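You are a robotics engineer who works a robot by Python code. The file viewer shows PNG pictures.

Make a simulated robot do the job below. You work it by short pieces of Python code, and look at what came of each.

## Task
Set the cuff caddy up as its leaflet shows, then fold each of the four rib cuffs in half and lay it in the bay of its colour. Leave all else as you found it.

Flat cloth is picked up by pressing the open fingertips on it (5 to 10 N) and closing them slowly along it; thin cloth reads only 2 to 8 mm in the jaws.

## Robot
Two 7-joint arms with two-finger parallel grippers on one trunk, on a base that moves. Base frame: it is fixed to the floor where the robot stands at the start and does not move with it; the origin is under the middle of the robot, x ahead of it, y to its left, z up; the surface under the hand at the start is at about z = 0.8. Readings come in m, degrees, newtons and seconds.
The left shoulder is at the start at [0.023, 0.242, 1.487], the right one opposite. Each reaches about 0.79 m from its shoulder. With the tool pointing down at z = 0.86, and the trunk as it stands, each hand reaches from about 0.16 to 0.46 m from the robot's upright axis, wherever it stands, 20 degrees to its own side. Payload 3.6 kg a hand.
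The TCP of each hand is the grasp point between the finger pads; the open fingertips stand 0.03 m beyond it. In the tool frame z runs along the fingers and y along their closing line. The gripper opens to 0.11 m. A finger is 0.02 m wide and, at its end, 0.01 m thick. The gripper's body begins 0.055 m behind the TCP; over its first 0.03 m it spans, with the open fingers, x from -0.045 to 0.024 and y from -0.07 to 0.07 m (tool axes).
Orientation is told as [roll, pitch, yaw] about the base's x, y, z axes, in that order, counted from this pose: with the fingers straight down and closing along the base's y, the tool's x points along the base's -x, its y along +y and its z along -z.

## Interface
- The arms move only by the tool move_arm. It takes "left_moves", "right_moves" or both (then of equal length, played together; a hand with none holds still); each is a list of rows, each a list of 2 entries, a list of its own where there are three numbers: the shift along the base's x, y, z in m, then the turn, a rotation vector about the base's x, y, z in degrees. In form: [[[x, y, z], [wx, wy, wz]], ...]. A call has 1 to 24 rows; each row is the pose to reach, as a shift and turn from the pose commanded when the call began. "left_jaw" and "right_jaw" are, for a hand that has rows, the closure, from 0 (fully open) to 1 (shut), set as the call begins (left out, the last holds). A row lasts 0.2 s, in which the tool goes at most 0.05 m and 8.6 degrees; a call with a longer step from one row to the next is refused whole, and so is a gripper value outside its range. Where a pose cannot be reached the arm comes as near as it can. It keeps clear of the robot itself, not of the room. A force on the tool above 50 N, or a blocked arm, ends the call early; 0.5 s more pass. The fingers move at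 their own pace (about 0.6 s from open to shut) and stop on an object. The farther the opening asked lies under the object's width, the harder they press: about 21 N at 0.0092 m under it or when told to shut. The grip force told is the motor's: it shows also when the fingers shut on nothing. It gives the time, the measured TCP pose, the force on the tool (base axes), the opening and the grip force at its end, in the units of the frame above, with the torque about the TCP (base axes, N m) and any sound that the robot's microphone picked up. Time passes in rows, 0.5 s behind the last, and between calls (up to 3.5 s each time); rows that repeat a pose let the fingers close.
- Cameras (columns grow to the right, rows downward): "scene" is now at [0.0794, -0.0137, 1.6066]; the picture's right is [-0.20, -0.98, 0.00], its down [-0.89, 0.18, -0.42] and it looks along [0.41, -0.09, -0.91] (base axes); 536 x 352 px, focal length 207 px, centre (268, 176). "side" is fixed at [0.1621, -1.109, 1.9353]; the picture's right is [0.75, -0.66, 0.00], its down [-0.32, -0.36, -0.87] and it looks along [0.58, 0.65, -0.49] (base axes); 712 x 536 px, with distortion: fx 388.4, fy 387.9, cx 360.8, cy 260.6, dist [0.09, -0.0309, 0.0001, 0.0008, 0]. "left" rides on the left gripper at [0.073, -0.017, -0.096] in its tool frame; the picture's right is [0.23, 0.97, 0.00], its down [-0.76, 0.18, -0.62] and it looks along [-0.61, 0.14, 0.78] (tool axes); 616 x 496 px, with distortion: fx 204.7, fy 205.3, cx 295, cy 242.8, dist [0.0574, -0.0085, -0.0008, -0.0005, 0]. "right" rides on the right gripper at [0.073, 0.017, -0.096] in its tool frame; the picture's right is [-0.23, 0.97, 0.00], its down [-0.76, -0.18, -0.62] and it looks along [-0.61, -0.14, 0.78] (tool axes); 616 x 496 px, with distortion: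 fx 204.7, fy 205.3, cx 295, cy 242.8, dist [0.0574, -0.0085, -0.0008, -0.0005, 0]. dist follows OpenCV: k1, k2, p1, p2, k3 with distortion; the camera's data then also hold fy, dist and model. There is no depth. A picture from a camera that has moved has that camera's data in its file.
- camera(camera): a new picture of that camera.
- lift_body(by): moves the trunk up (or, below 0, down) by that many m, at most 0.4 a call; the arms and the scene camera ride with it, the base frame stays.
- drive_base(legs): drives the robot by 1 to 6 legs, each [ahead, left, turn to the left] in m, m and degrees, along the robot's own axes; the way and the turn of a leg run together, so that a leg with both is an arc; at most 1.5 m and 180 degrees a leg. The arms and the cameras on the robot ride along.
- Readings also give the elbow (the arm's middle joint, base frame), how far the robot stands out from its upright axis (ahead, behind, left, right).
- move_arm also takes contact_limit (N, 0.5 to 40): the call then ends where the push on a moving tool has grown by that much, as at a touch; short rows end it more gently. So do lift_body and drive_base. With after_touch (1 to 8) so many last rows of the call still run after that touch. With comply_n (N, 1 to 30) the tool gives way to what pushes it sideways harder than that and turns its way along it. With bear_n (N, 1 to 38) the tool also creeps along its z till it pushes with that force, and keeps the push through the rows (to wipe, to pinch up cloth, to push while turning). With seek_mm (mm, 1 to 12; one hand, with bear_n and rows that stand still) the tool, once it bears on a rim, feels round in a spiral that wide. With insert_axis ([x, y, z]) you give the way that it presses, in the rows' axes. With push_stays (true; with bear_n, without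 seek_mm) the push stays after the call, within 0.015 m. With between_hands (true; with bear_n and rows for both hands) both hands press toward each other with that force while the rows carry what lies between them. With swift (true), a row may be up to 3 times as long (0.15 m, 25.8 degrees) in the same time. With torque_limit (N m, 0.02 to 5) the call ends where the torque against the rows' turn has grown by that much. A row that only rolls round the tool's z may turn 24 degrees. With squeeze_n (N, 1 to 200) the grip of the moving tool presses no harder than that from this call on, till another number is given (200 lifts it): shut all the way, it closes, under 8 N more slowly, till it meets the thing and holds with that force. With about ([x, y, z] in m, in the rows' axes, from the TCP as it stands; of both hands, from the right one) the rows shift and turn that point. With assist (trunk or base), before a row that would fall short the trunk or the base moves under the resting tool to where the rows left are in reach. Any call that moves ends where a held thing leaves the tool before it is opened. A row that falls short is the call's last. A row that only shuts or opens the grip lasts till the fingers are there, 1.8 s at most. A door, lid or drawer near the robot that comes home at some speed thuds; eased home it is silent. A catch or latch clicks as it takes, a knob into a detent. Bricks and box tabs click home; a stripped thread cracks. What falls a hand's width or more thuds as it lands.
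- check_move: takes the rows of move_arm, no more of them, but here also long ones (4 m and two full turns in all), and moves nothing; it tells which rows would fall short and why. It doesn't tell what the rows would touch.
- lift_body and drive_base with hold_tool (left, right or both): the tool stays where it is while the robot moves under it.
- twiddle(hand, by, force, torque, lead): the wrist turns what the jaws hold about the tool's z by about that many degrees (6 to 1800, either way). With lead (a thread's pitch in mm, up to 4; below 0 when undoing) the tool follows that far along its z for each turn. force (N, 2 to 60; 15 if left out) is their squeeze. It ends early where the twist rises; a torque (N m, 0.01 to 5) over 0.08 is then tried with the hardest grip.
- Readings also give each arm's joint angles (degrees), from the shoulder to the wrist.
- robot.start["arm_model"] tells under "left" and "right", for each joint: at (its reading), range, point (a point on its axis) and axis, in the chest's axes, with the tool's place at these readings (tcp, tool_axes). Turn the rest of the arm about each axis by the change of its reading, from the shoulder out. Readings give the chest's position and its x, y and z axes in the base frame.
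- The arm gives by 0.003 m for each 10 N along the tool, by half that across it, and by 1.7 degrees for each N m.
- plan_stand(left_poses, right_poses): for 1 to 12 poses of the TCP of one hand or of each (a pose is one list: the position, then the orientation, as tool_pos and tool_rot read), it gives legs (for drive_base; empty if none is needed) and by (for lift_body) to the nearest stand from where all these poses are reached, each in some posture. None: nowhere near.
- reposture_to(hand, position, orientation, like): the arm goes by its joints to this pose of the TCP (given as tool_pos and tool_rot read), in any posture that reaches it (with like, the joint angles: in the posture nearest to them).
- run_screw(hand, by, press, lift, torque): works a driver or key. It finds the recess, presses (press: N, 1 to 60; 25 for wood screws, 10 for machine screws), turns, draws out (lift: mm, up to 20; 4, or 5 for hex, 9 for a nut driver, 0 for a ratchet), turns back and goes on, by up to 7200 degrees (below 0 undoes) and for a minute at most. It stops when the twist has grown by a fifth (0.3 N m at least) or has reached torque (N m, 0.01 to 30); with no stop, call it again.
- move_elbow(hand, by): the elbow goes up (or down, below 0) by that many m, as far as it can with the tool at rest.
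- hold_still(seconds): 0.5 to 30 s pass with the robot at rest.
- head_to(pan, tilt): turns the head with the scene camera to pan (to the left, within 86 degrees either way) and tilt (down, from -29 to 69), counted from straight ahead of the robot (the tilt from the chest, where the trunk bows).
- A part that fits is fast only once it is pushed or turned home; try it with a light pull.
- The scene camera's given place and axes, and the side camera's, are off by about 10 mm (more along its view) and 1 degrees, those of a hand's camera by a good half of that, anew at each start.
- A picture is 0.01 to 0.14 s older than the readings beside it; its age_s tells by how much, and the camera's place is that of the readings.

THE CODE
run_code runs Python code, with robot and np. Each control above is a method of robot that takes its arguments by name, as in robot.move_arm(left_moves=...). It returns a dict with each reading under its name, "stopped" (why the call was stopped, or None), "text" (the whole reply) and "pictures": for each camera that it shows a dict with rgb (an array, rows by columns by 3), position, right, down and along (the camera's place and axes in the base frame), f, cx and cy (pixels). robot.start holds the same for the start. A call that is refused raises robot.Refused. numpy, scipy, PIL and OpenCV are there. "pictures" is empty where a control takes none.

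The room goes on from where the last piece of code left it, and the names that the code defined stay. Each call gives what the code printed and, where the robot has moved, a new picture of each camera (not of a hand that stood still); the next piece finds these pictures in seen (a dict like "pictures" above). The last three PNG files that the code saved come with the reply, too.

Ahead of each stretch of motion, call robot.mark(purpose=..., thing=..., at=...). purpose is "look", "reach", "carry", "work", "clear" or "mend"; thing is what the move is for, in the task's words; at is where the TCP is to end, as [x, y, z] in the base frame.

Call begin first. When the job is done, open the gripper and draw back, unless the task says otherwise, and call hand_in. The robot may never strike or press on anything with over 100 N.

Request:
begin()

```text
The code runs in /workdir/runs/start0.
t: 0.0
left_tool_pos: [0.4098, 0.0482, 1.0695]
left_tool_rot: [-0.4, -0.1, 0.3]
left_force: [0.0, 0.0, 0.0]
left_wrist_torque: [0.0, 0.0, 0.0]
left_gripper_width: 0.11
left_gripper_force: 0.1
left_joint angles: [21.2, -9.0, -25.7, 83.2, 51.1, -133.7, 77.3]
left_elbow: [0.1559, 0.18, 1.21]
right_tool_pos: [0.3517, -0.3157, 0.9909]
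right_tool_rot: [-0.4, 0.4, -0.1]
right_force: [0.0, 0.0, 0.0]
right_wrist_torque: [0.0, 0.0, 0.0]
right_gripper_width: 0.11
right_gripper_force: 0.1
right_joint angles: [4.8, -2.6, 15.9, 93.0, 135.3, 119.4, 123.4]
right_elbow: [0.0739, -0.236, 1.1769]
trunk travel left (down, up): [-0.6, 0.163]
robot x, y, heading: [0.0001, 0.0031, -0.2]
stands out: [0.46, 0.28, 0.3, 0.38]
chest position: [0.003, -0.0001, 1.4864]
chest axes: [[1.0, 0.0, -0.0074], [0.0, 1.0, 0.0001], [0.0074, -0.0001, 1.0]]
head pan, tilt: [-11.7, 65.0]
at 0 s; pictures: scene, right, left, side
```

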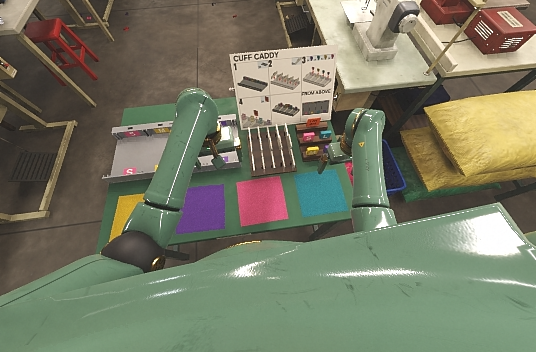

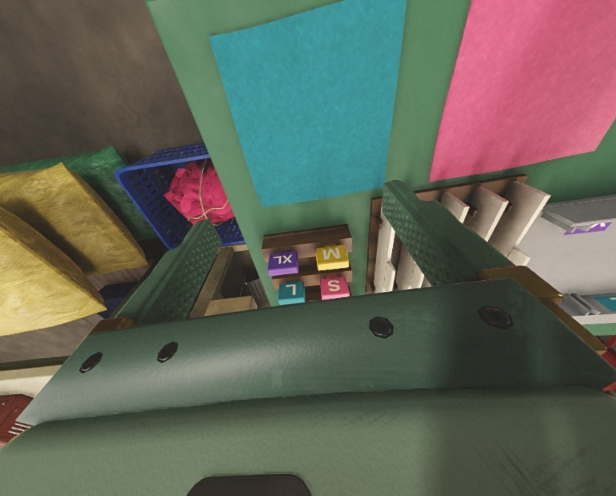

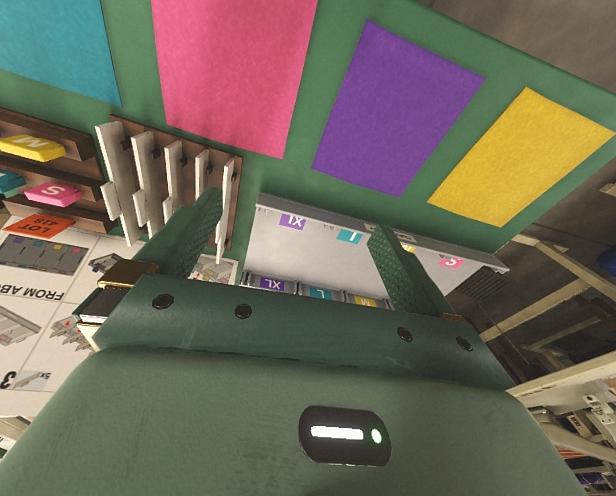

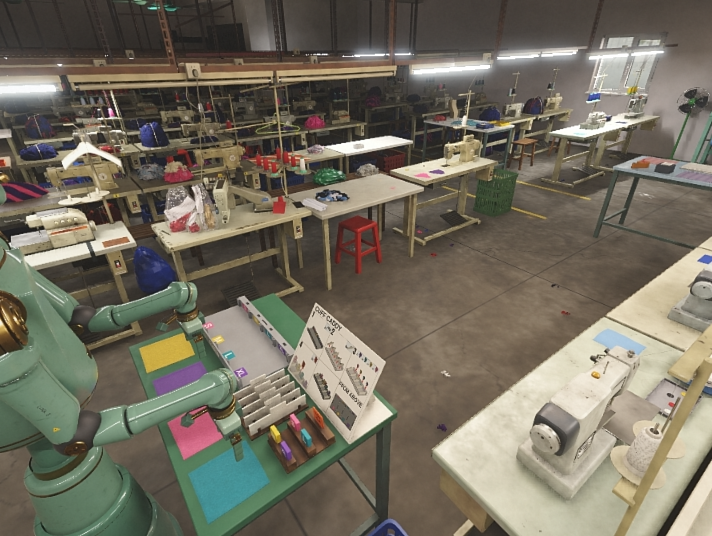

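```python
from PIL import Image
import cv2, os
print(os.getcwd())
print(robot.start.keys())
P=robot.start['pictures']
for k,v in P.items():
    print(k,{a:(b if a!='rgb' else b.shape) for a,b in v.items()})
def crop(pic,box,s,name):
    im=Image.fromarray(pic['rgb'] if isinstance(pic,dict) else pic).crop(box)
    im=im.resize((int(im.width*s),int(im.height*s)),Image.LANCZOS); im.save(name)
crop(P['scene'],(215,35,355,185),7,'a.png')
crop(P['side'],(200,280,400,480),5,'b.png')
crop(P['scene'],(90,90,390,260),4,'c.png')
print(robot.start['arm_model'])
```

```text
/workdir/runs/start0
dict_keys(['stopped', 'text', 't', 'left_tool_pos', 'left_tool_rot', 'left_force', 'left_wrist_torque', 'left_gripper_width', 'left_gripper_force', 'left_joint angles', 'left_elbow', 'right_tool_pos', 'right_tool_rot', 'right_force', 'right_wrist_torque', 'right_gripper_width', 'right_gripper_force', 'right_joint angles', 'right_elbow', 'trunk travel left (down, up)', 'robot x, y, heading', 'stands out', 'chest position', 'chest axes', 'head pan, tilt', 'pictures', 'arm_model'])
scene {'position': array([ 0.0794, -0.0137,  1.6066]), 'right': array([-0.2023, -0.9793,  0.    ]), 'down': array([-0.8877,  0.1834, -0.4223]), 'along': array([ 0.4136, -0.0854, -0.9064]), 'f': 206.6, 'cx': 268.0, 'cy': 176.0, 'age_s': 0.076, 'rgb': (352, 536, 3)}
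right {'position': array([ 0.2799, -0.2979,  1.0872]), 'right': array([ 0.2289,  0.9734, -0.0082]), 'down': array([ 0.7662, -0.175 ,  0.6183]), 'along': array([ 0.6004, -0.1478, -0.7859]), 'f': 204.7, 'cx': 295.0, 'cy': 242.8, 'fy': 205.3, 'dist': array([ 0.0574, -0.0085, -0.0008, -0.0005,  0.    ]), 'model': 'radial', 'age_s': 0.099, 'rgb': (496, 616, 3)}
left {'position': array([0.3381, 0.0302, 1.1669]), 'right': array([-0.2325,  0.9726, -0.0064]), 'down': array([0.7606, 0.1859, 0.622 ]), 'along': array([ 0.6062,  0.1397, -0.783 ]), 'f': 204.7, 'cx': 295.0, 'cy': 242.8, 'fy': 205.3, 'dist': array([ 0.0574, -0.0085, -0.0008, -0.0005,  0.    ]), 'model': 'radial', 'age_s': 0.099, 'rgb': (496, 616, 3)}
side {'position': array([ 0.1621, -1.109 ,  1.9353]), 'right': array([ 0.7495, -0.662 ,  0.    ]), 'down': array([-0.3219, -0.3645, -0.8738]), 'along': array([ 0.5785,  0.6549, -0.4863]), 'f': 388.4, 'cx': 360.8, 'cy': 260.6, 'fy': 387.9, 'dist': array([ 0.09  , -0.0309,  0.0001,  0.0008,  0.    ]), 'model': 'radial', 'age_s': 0.092, 'rgb': (536, 712, 3)}
{'left': {'at': [21.24, -9.02, -25.67, 83.19, 51.08, -133.7, 77.33], 'range': [[-66.0, 170.0], [-23.0, 147.0], [-147.0, 147.0], [2.0, 144.0], [-164.0, 164.0], [-164.0, 164.0], [-172.0, 172.0]], 'point': [[0.0195, 0.1738, 0.0002], [0.0195, 0.2418, 0.0002], [0.0531, 0.2272, -0.0859], [0.155, 0.1804, -0.2756], [0.2411, 0.1365, -0.2779], [0.408, 0.0497, -0.2234], [0.4085, 0.0494, -0.2784]], 'axis': [[0.0, -1.0, 0.0001], [0.932, 0.0, 0.3625], [-0.358, 0.1568, 0.9204], [-0.4549, -0.8902, -0.0253], [-0.8521, 0.4433, -0.2782], [-0.8481, -0.1918, 0.494], [-0.0088, 0.0064, 0.9999]], 'slides': [False, False, False, False, False, False, False], 'tcp': [0.4097, 0.0485, -0.4134], 'tool_axes': [[-0.9999, -0.006, -0.0088], [-0.0059, 1.0,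 -0.0065], [0.0088, -0.0064, -0.9999]]}, 'right': {'at': [4.75, -2.57, 15.91, 93.03, 135.33, 119.37, 123.36], 'range': [[-66.0, 170.0], [-23.0, 147.0], [-147.0, 147.0], [2.0, 144.0], [-164.0, 164.0], [-164.0, 164.0], [-172.0, 172.0]], 'point': [[0.0195, -0.1735, 0.0003], [0.0195, -0.2416, 0.0003], [0.0273, -0.2374, -0.0929], [0.0734, -0.2356, -0.3084], [0.1652, -0.2602, -0.3262], [0.352, -0.3142, -0.3026], [0.352, -0.3145, -0.3576]], 'axis': [[0.0, -1.0, 0.0001], [-0.9965, 0.0, -0.0831], [0.0831, 0.0447, -0.9955], [-0.2696, -0.9607, -0.0656], [0.9537, -0.2758, 0.1203], [0.7244, 0.4721, -0.5024], [0.001, -0.0063, -1.0]], 'slides': [False, False, False, False, False, False, False], 'tcp': [0.3522, -0.3154, -0.4926], 'tool_axes': [[-1.0, 0.0013, -0.001], [0.0013, 1.0, -0.0063], [0.001, -0.0063, -1.0]]}}
at 0 s; pictures: a.png, b.png, c.png
```

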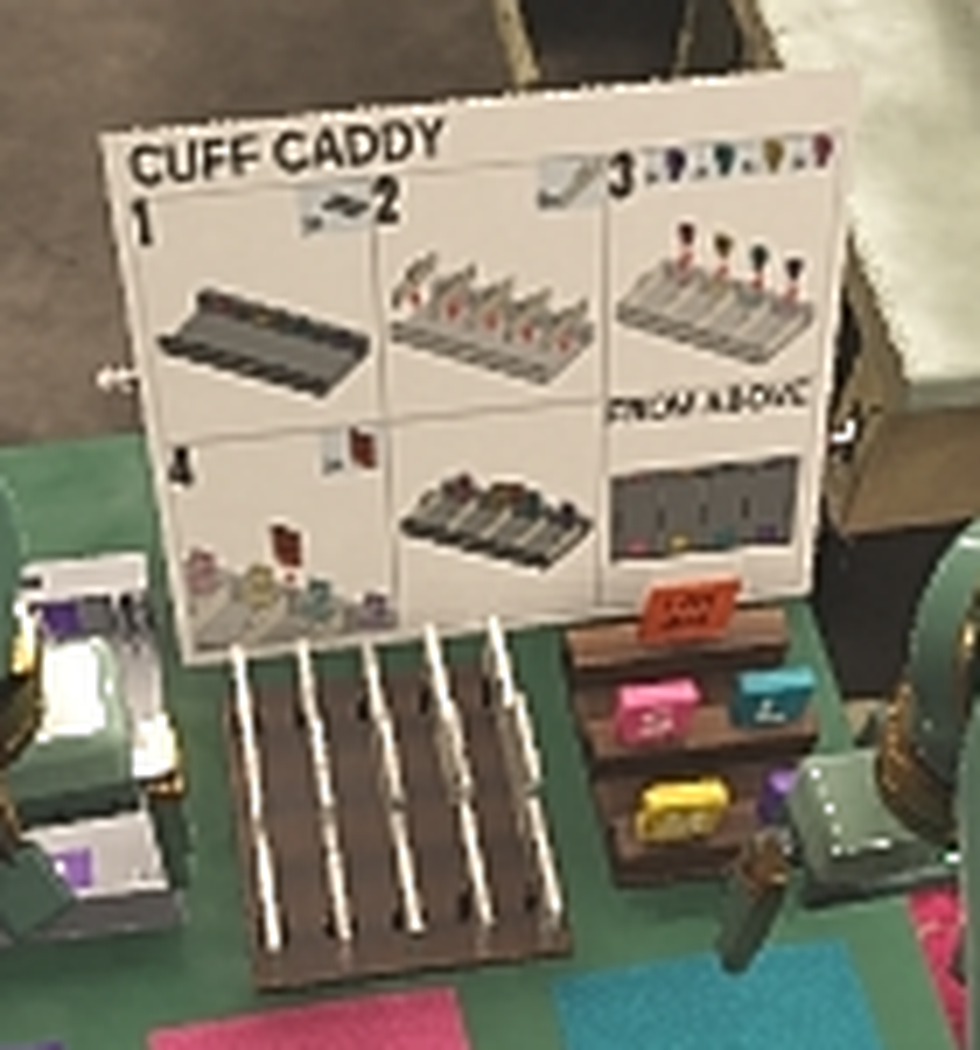

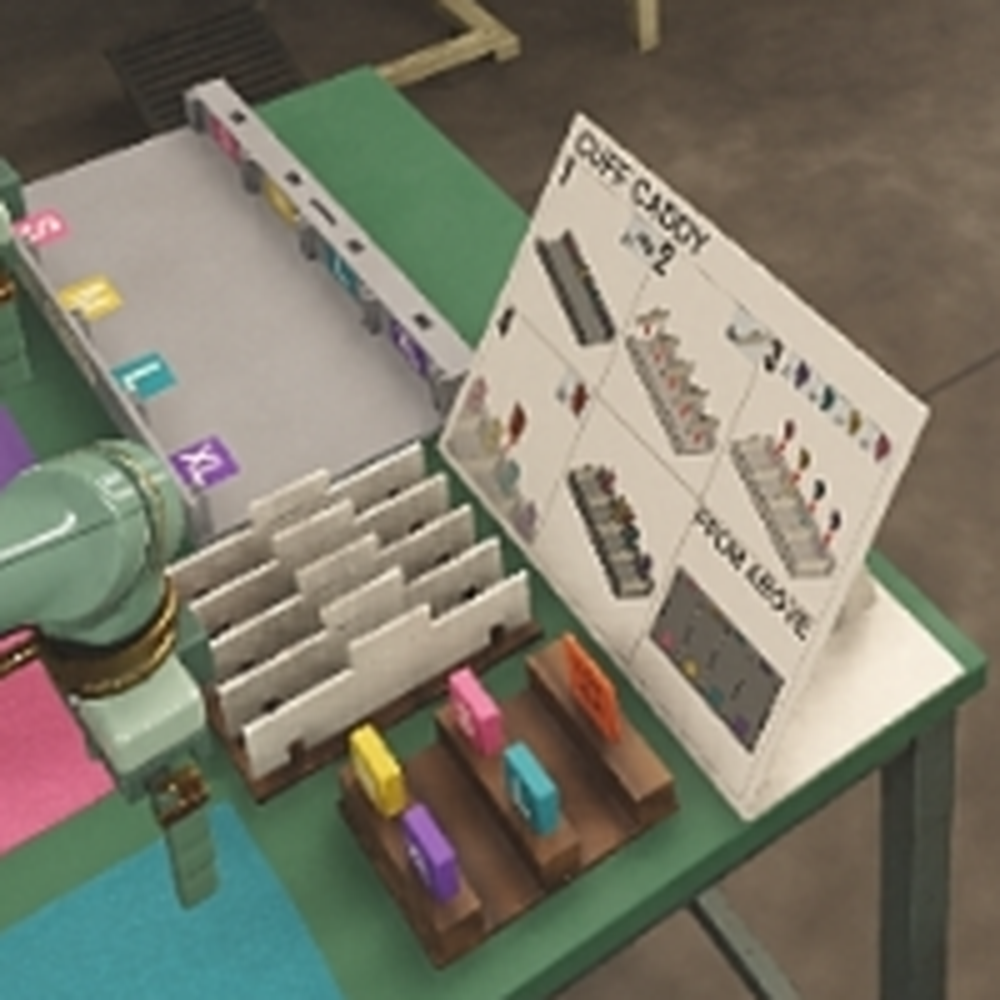

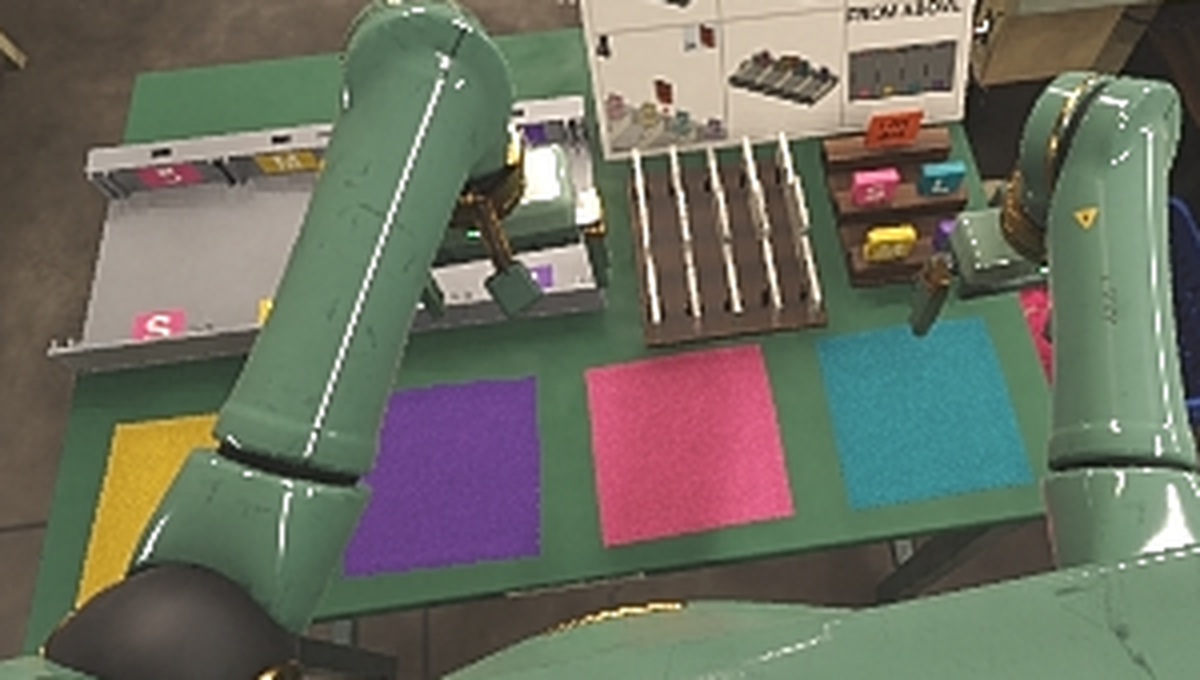

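```python
def rot180(pic): return pic['rgb'][::-1,::-1].copy()
crop(P['left'],(0,90,260,420),4,'a.png')
crop(P['left'],(230,170,530,320),4,'b.png')
crop(P['right'],(240,160,616,330),3.5,'c.png')
```

```text
at 0 s; pictures: a.png, b.png, c.png
```

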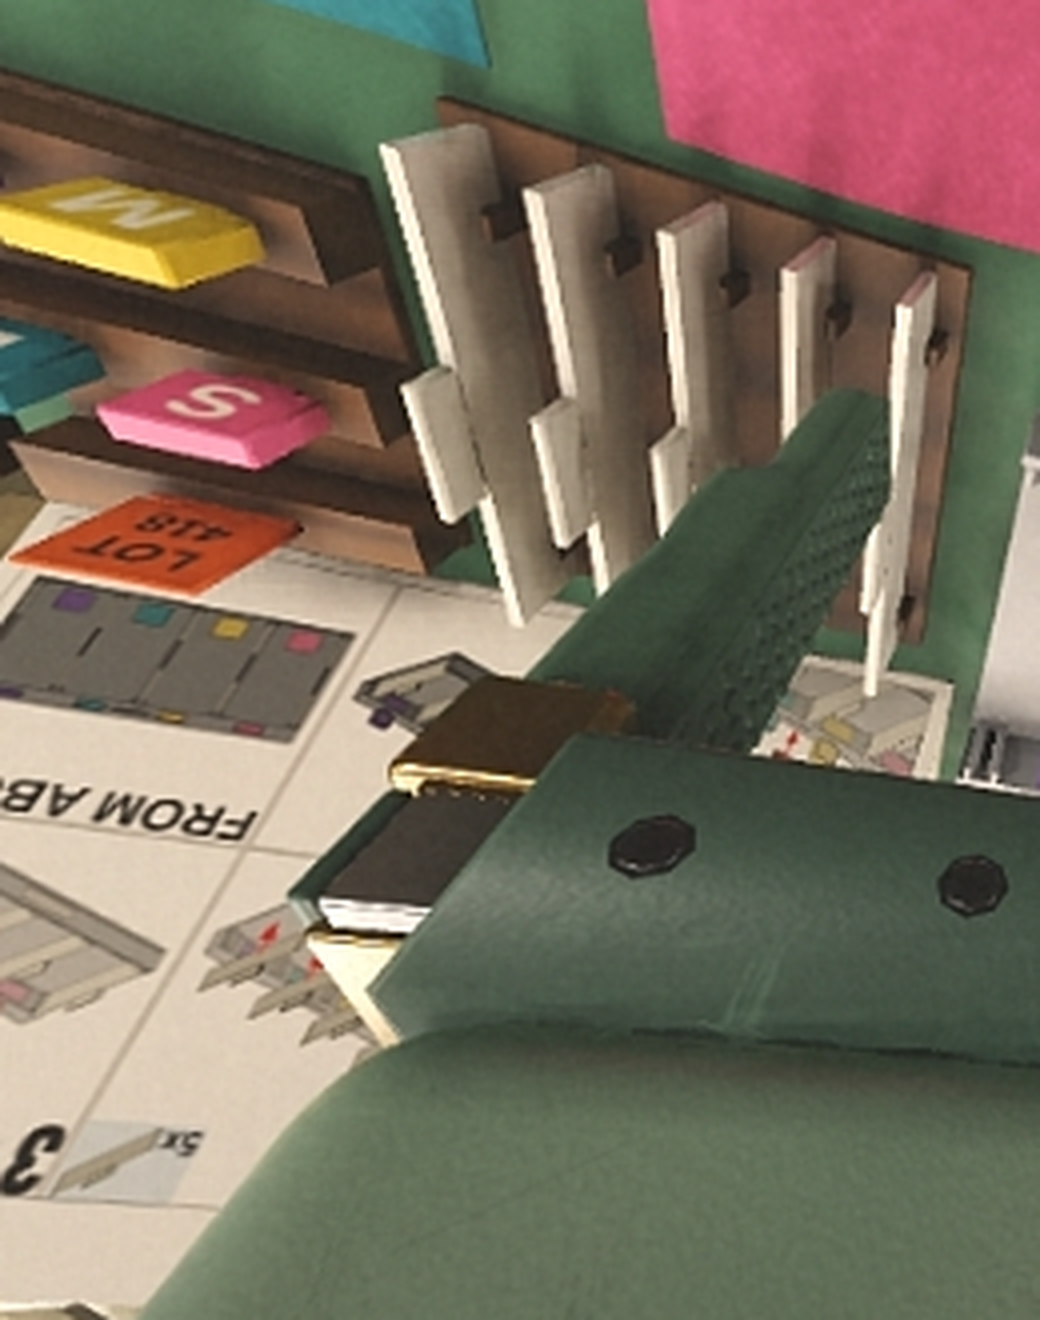

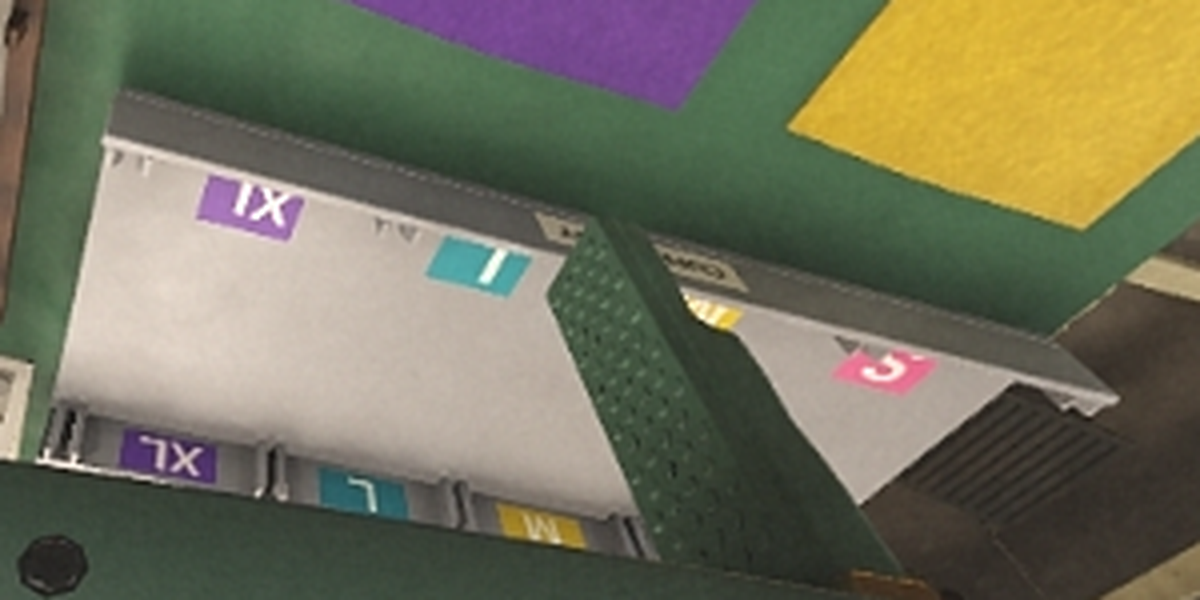

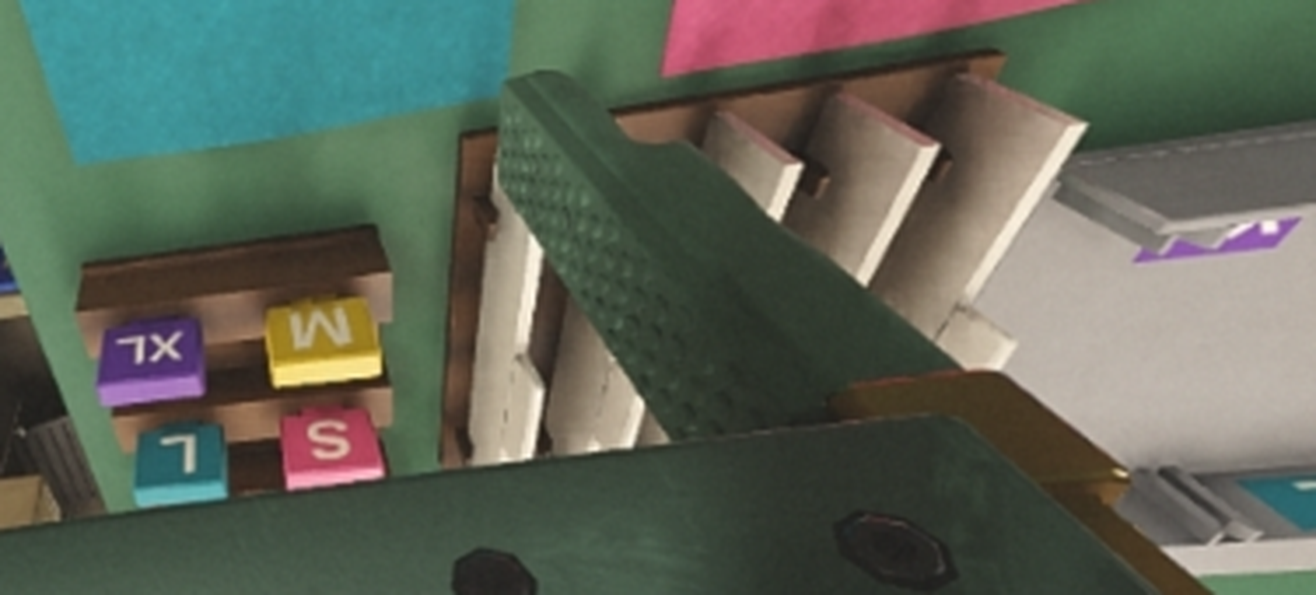

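```python
from scipy.spatial.transform import Rotation as Rot
from PIL import ImageDraw
def K_of(p):
    return np.array([[p['f'],0,p['cx']],[0,p.get('fy',p['f']),p['cy']],[0,0,1.]]), np.array(p.get('dist',np.zeros(5)),float)
def R_of(p): # rows: right, down, along
    R=np.array([p['right'],p['down'],p['along']],float)
    u,s,vt=np.linalg.svd(R); return u@vt
def proj(p,X):
    X=np.atleast_2d(np.array(X,float)); c=(X-p['position'])@R_of(p).T
    K,d=K_of(p); z=np.where(c[:,2]>1e-6,c[:,2],np.nan)
    x=c[:,0]/z; y=c[:,1]/z; r2=x*x+y*y
    k=1+d[0]*r2+d[1]*r2**2+d[4]*r2**3
    xd=x*k+2*d[2]*x*y+d[3]*(r2+2*x*x); yd=y*k+d[2]*(r2+2*y*y)+2*d[3]*x*y
    out=np.stack([K[0,0]*xd+K[0,2],K[1,1]*yd+K[1,2]],1)
    if np.any(d): out[r2>(4.5 if d[1]>-0.02 else 2.0)]=np.nan
    return out
def ray(p,uv):
    K,d=K_of(p); uv=np.array(uv,float).reshape(-1,1,2)
    n=cv2.undistortPointsIter(uv,K,d,None,None,(cv2.TERM_CRITERIA_COUNT|cv2.TERM_CRITERIA_EPS,100,1e-10)).reshape(-1,2)
    v=np.c_[n,np.ones(len(n))]@R_of(p)
    return v/np.linalg.norm(v,axis=1)[:,None]
def onz(p,uv,z):
    r=ray(p,uv); t=(z-p['position'][2])/r[:,2]
    return p['position']+r*t[:,None]
def onplane(p,uv,p0,n):
    r=ray(p,uv); n=np.array(n,float); t=((np.array(p0)-p['position'])@n)/(r@n)
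    return p['position']+r*t[:,None]
def tri(obs):
    A=np.zeros((3,3)); b=np.zeros(3)
    for p,uv in obs:
        r=ray(p,uv)[0]; M=np.eye(3)-np.outer(r,r); A+=M; b+=M@p['position']
    X=np.linalg.solve(A,b)
    return X,[np.round(proj(p,X)[0]-uv,1) for p,uv in obs]
def planeview(p,o,ex,ey,w,h,res,name=None,grid=None):
    # picture: columns along ex, rows along ey, from origin o
    o,ex,ey=[np.array(a,float) for a in (o,ex,ey)]
    W,H=int(w/res),int(h/res)
    jj,ii=np.meshgrid(np.arange(W),np.arange(H))
    X=o+jj.reshape(-1,1)*res*ex+ii.reshape(-1,1)*res*ey
    uv=np.nan_to_num(proj(p,X),nan=-10).reshape(H,W,2).astype(np.float32)
    im=cv2.remap(p['rgb'],uv[...,0],uv[...,1],cv2.INTER_CUBIC)
    if name: Image.fromarray(im).save(name)
    return im
def top(p,x0,x1,y0,y1,z,res,name=None,step=0.05):
    im=planeview(p,[x1,y1,z],[0,-1,0],[-1,0,0],y1-y0,x1-x0,res)
    I=Image.fromarray(im); D=ImageDraw.Draw(I,'RGBA')
    if step:
        for x in np.arange(np.ceil(x0/step)*step,x1,step):
            r=(x1-x)/res; D.line([(0,r),(I.width,r)],fill=(255,255,0,70)); D.text((2,r),'%.3f'%x,fill=(255,255,0,255))
        for y in np.arange(np.ceil(y0/step)*step,y1,step):
            c=(y1-y)/res; D.line([(c,0),(c,I.height)],fill=(255,255,0,70)); D.text((c+2,2),'%.3f'%y,fill=(255,255,0,255))
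    if name: I.save(name)
    return I
np.set_printoptions(precision=4,suppress=True,linewidth=160)
top(P['scene'],0.15,0.8,-0.5,0.55,0.8,0.0008,'a.png')
top(P['left'],0.15,0.8,-0.5,0.55,0.8,0.0008,'b.png')
top(P['side'],0.15,0.8,-0.5,0.55,0.8,0.0008,'c.png')
```

```text
at 0 s; pictures: a.png, b.png, c.png
```

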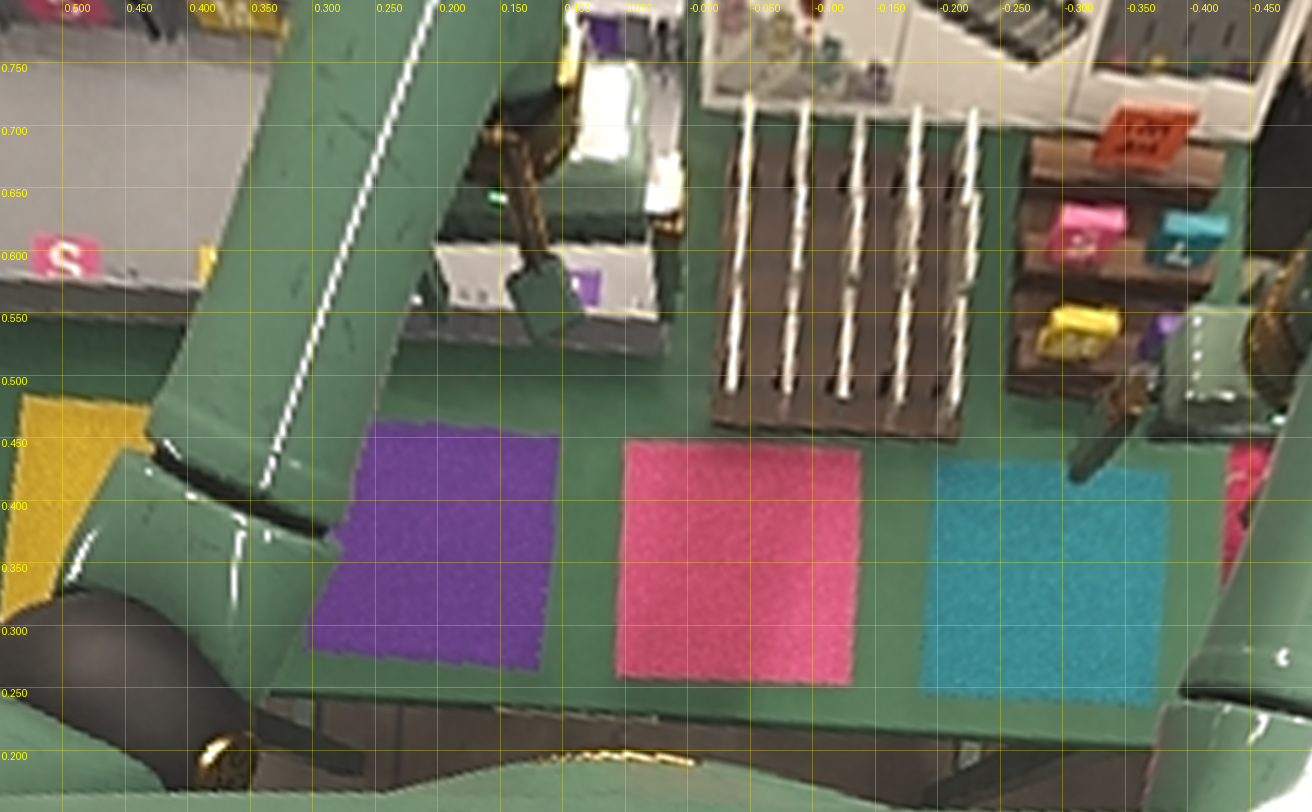

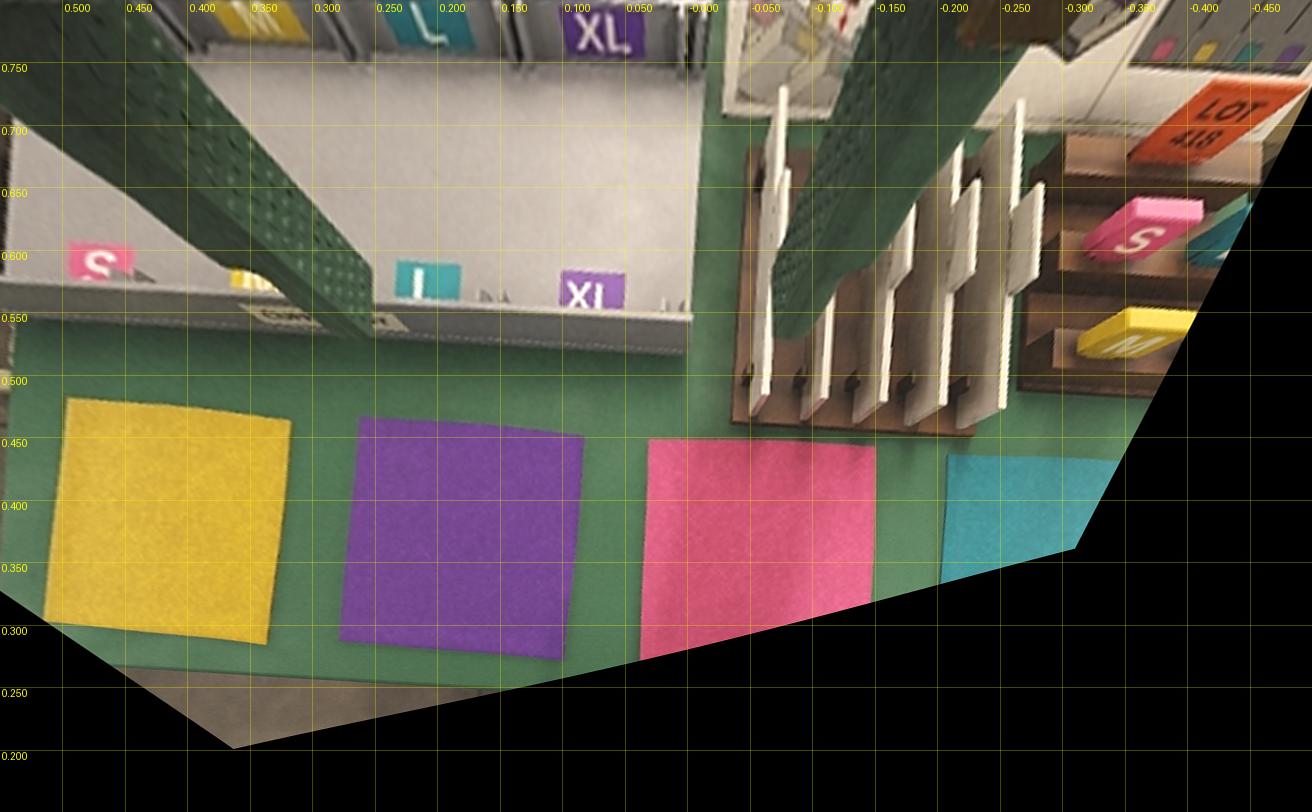

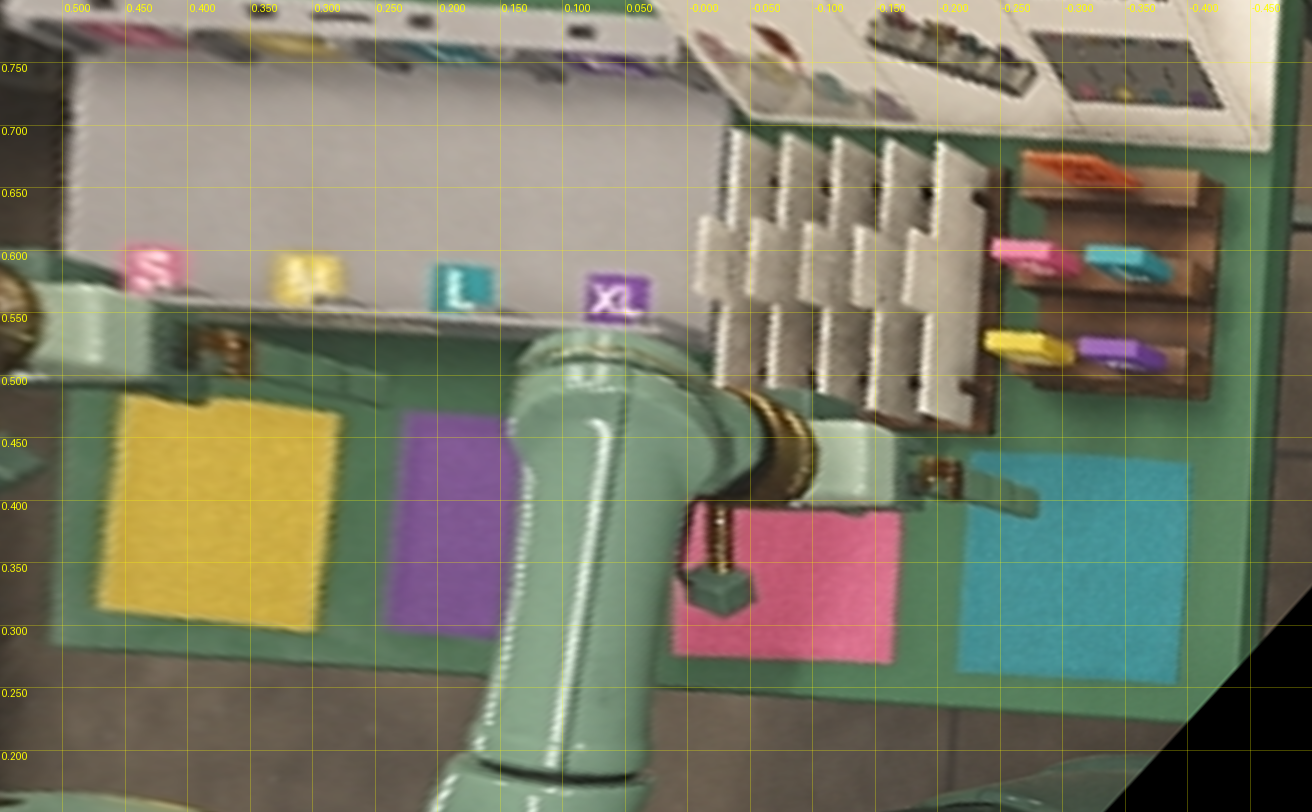

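```python
def warp(p,quad,W,H,name=None):
    K,d=K_of(p)
    q=cv2.undistortPoints(np.array(quad,np.float32).reshape(-1,1,2),K,d).reshape(-1,2)
    Hm=cv2.getPerspectiveTransform(np.float32([[0,0],[W,0],[W,H],[0,H]]),q.astype(np.float32))
    jj,ii=np.meshgrid(np.arange(W),np.arange(H))
    n=np.stack([jj,ii,np.ones_like(jj)],-1).reshape(-1,3)@Hm.T
    n=n/n[:,2:]
    uv=cv2.projectPoints(n.astype(float),np.zeros(3),np.zeros(3),K,d)[0].reshape(H,W,2).astype(np.float32)
    im=cv2.remap(p['rgb'],uv[...,0],uv[...,1],cv2.INTER_LANCZOS4)
    if name: Image.fromarray(im).save(name)
    return im
def avg(cam,n=8):
    ps=[robot.camera(camera=cam)['pictures'][cam] for i in range(n)]
    q=dict(ps[-1]); q['rgb']=np.mean([a['rgb'].astype(float) for a in ps],0).round().astype(np.uint8); return q
S0={c:avg(c) for c in ['scene','side','left','right']}
qs=[(215+100/7,35+133/7),(215+858/7,35+68/7),(215+812/7,35+598/7),(215+186/7,35+665/7)]
qd=[(200+578/5,280+112/5),(200+930/5,280+410/5),(200+745/5,280+818/5),(200+440/5,280+447/5)]
qs=np.array(qs)-0.5; qd=np.array(qd)-0.5
warp(S0['scene'],qs,1300,1000,'a.png'); warp(S0['side'],qd,1300,1000,'b.png')
for a,b in zip(qs,qd): print(tri([(S0['scene'],a),(S0['side'],b)]))
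print(robot.camera(camera='scene')['text'])
```

```text
(array([ 0.8799, -0.026 ,  1.0497]), [array([2.2, 4.6]), array([ 0.9, -4.3])])
(array([ 0.8411, -0.4635,  1.0616]), [array([0.8, 2.9]), array([ 1. , -3.5])])
(array([ 0.6861, -0.4569,  0.7929]), [array([0.2, 0.5]), array([ 0.4, -0.8])])
(array([ 0.731 , -0.0148,  0.7674]), [array([0.7, 1.5]), array([ 0.9, -1.9])])
taken
at 0 s; pictures: a.png, b.png
```

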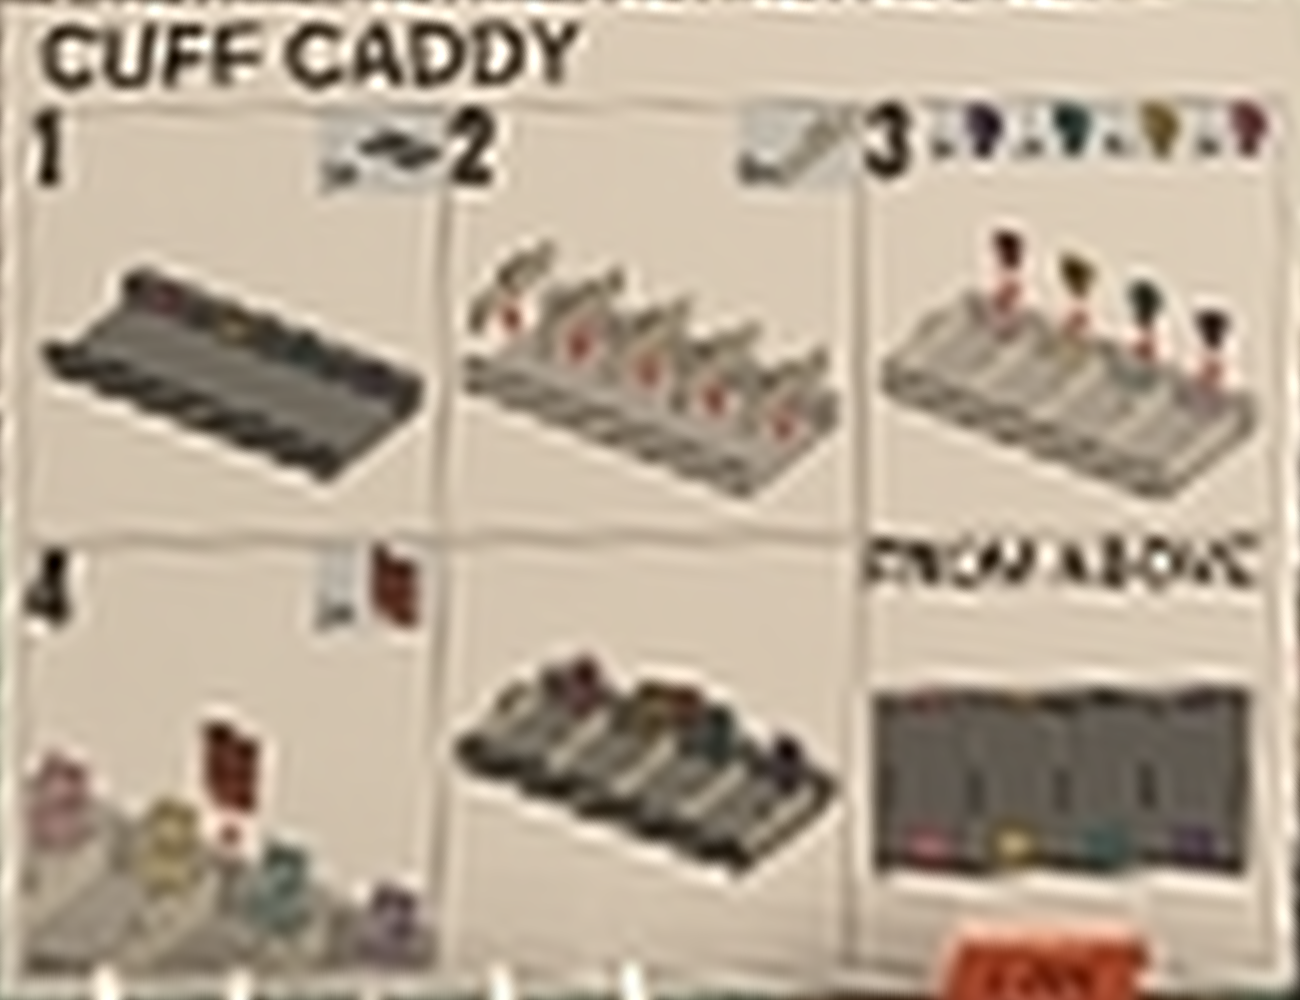

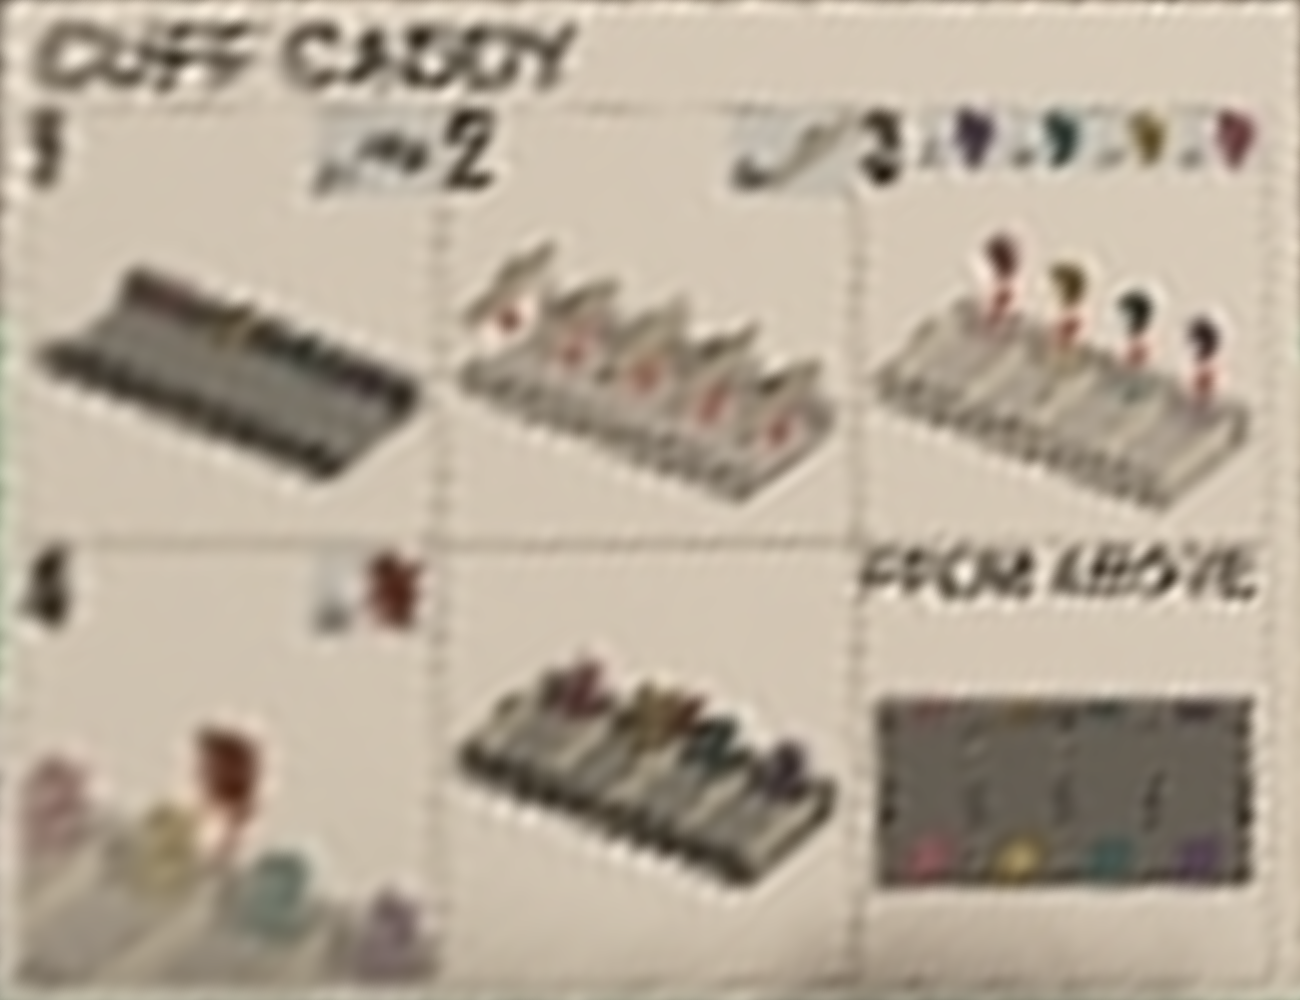

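```python
def ps(**k):
    r=robot.plan_stand(**k); print(r['text']); return r
rack=[[0.57,y,0.88,0,0,-3] for y in (-0.05,-0.21)]
slots=[[0.635,0.02,0.88,0,0,-3],[0.665,0.53,0.88,0,0,-3]]
hi=[[0.635,0.02,0.97,0,0,-3],[0.665,0.53,0.97,0,0,-3]]
ps(left_poses=rack+slots+hi)
ps(left_poses=slots+hi,right_poses=rack)
tabs=[[0.52,-0.30,0.88,0,0,-3],[0.66,-0.34,0.88,0,0,-3],[0.59,-0.38,0.88,0,0,-3]]
sock=[[0.755,0.08,0.9,0,0,-3],[0.775,0.47,0.9,0,0,-3]]
ps(left_poses=tabs+sock)
ps(right_poses=tabs+sock)
ps(right_poses=tabs,left_poses=sock)
ps(left_poses=sock)
crop(S0['side'],(0,220,260,536),3.5,'a.png')
```

```text
legs: [[0.15, 0.075, 0.0], [0.0, 0.0, -30.0]]
by: -0.3
legs: [[0.15, 0.15, 0.0], [0.0, 0.0, -15.0]]
by: -0.3
legs: [[0.15, 0.15, 0.0], [0.0, 0.0, -90.0]]
by: -0.3
legs: [[0.075, 0.15, 0.0], [0.0, 0.0, 60.0]]
by: -0.4
legs: [[0.15, 0.0, 0.0], [0.0, 0.0, -15.0]]
by: -0.3
legs: [[0.15, 0.15, 0.0], [0.0, 0.0, -30.0]]
by: -0.3
at 0 s; pictures: scene, side, a.png
```

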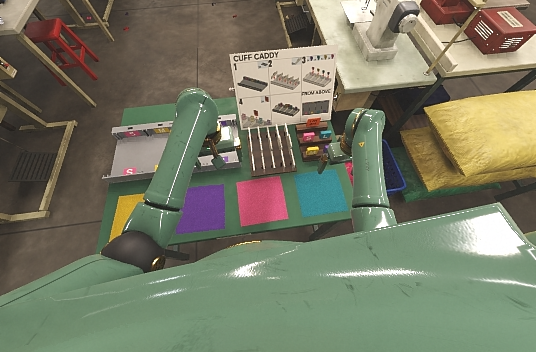

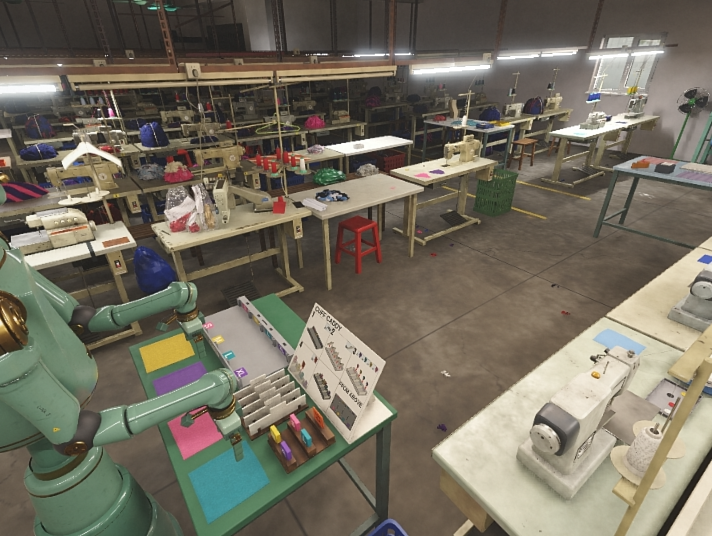

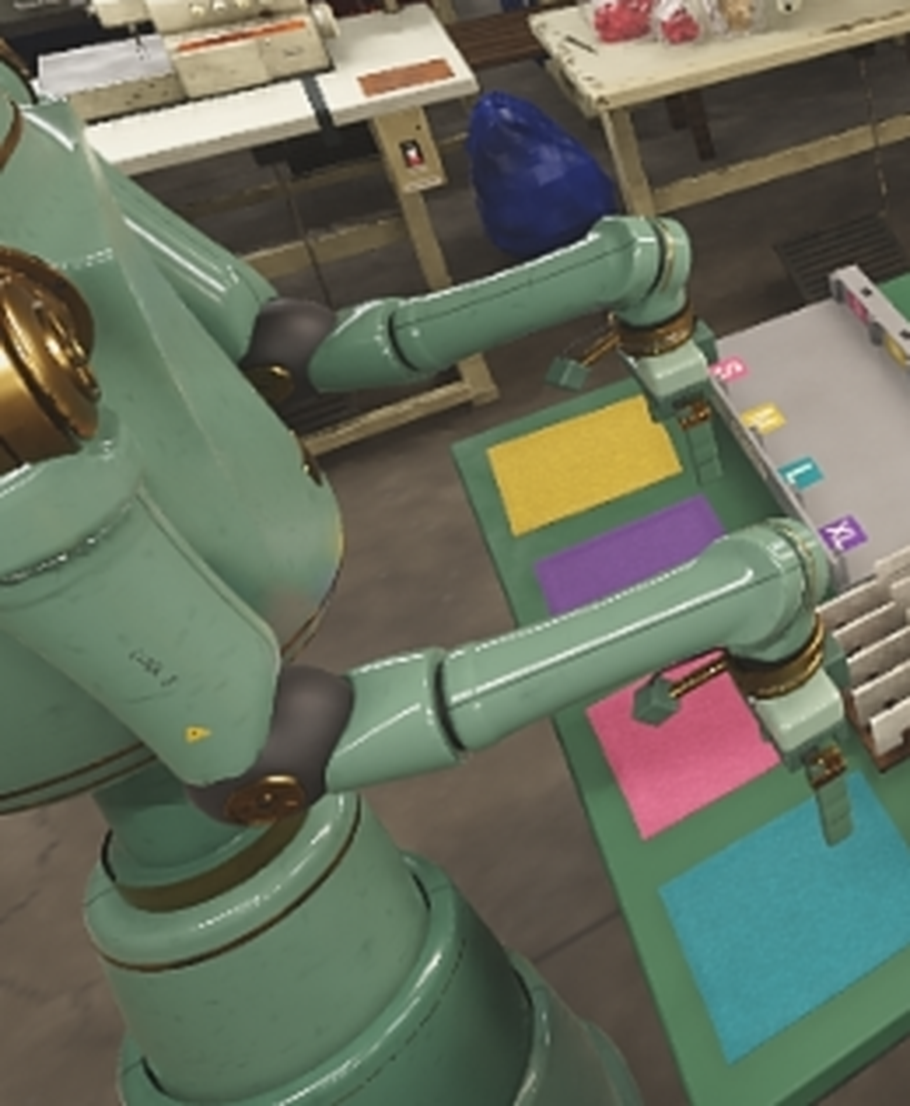

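```python
def overlay(p,box,s,lines,name,pts=()):
    im=Image.fromarray(p['rgb']).crop(box); im=im.resize((int(im.width*s),int(im.height*s)),Image.LANCZOS)
    D=ImageDraw.Draw(im)
    f=lambda X:(proj(p,X)+0.5-np.array(box[:2]))*s
    for L,c in lines:
        L=np.array(L,float); LL=np.concatenate([np.linspace(L[i],L[i+1],8) for i in range(len(L)-1)])
        q=f(LL); q=q[~np.isnan(q[:,0])]
        if len(q)>1: D.line([tuple(a) for a in q],fill=c,width=1)
    for X,t in pts:
        q=f(X)[0]
        if not np.isnan(q[0]): D.ellipse([q[0]-2,q[1]-2,q[0]+2,q[1]+2],fill='red'); D.text((q[0]+4,q[1]),t,fill='yellow')
    im.save(name); return im
th=np.linspace(0,2*np.pi,40)
lines=[];pts=[]
for z in np.arange(0.4,1.5,0.1):
    lines.append((np.c_[0.15*np.cos(th),0.15*np.sin(th),z+0*th],'red')); pts.append(([0,0,z],'%.1f'%z))
    pts.append(([0.2,0,z],'x.2 %.1f'%z))
overlay(S0['side'],(0,220,260,536),3.5,lines,'a.png',pts)
top(S0['scene'],-0.1,0.9,-0.7,0.7,0.8,0.0012,'b.png',0.1)
```

```text
at 0 s; pictures: a.png, b.png
```

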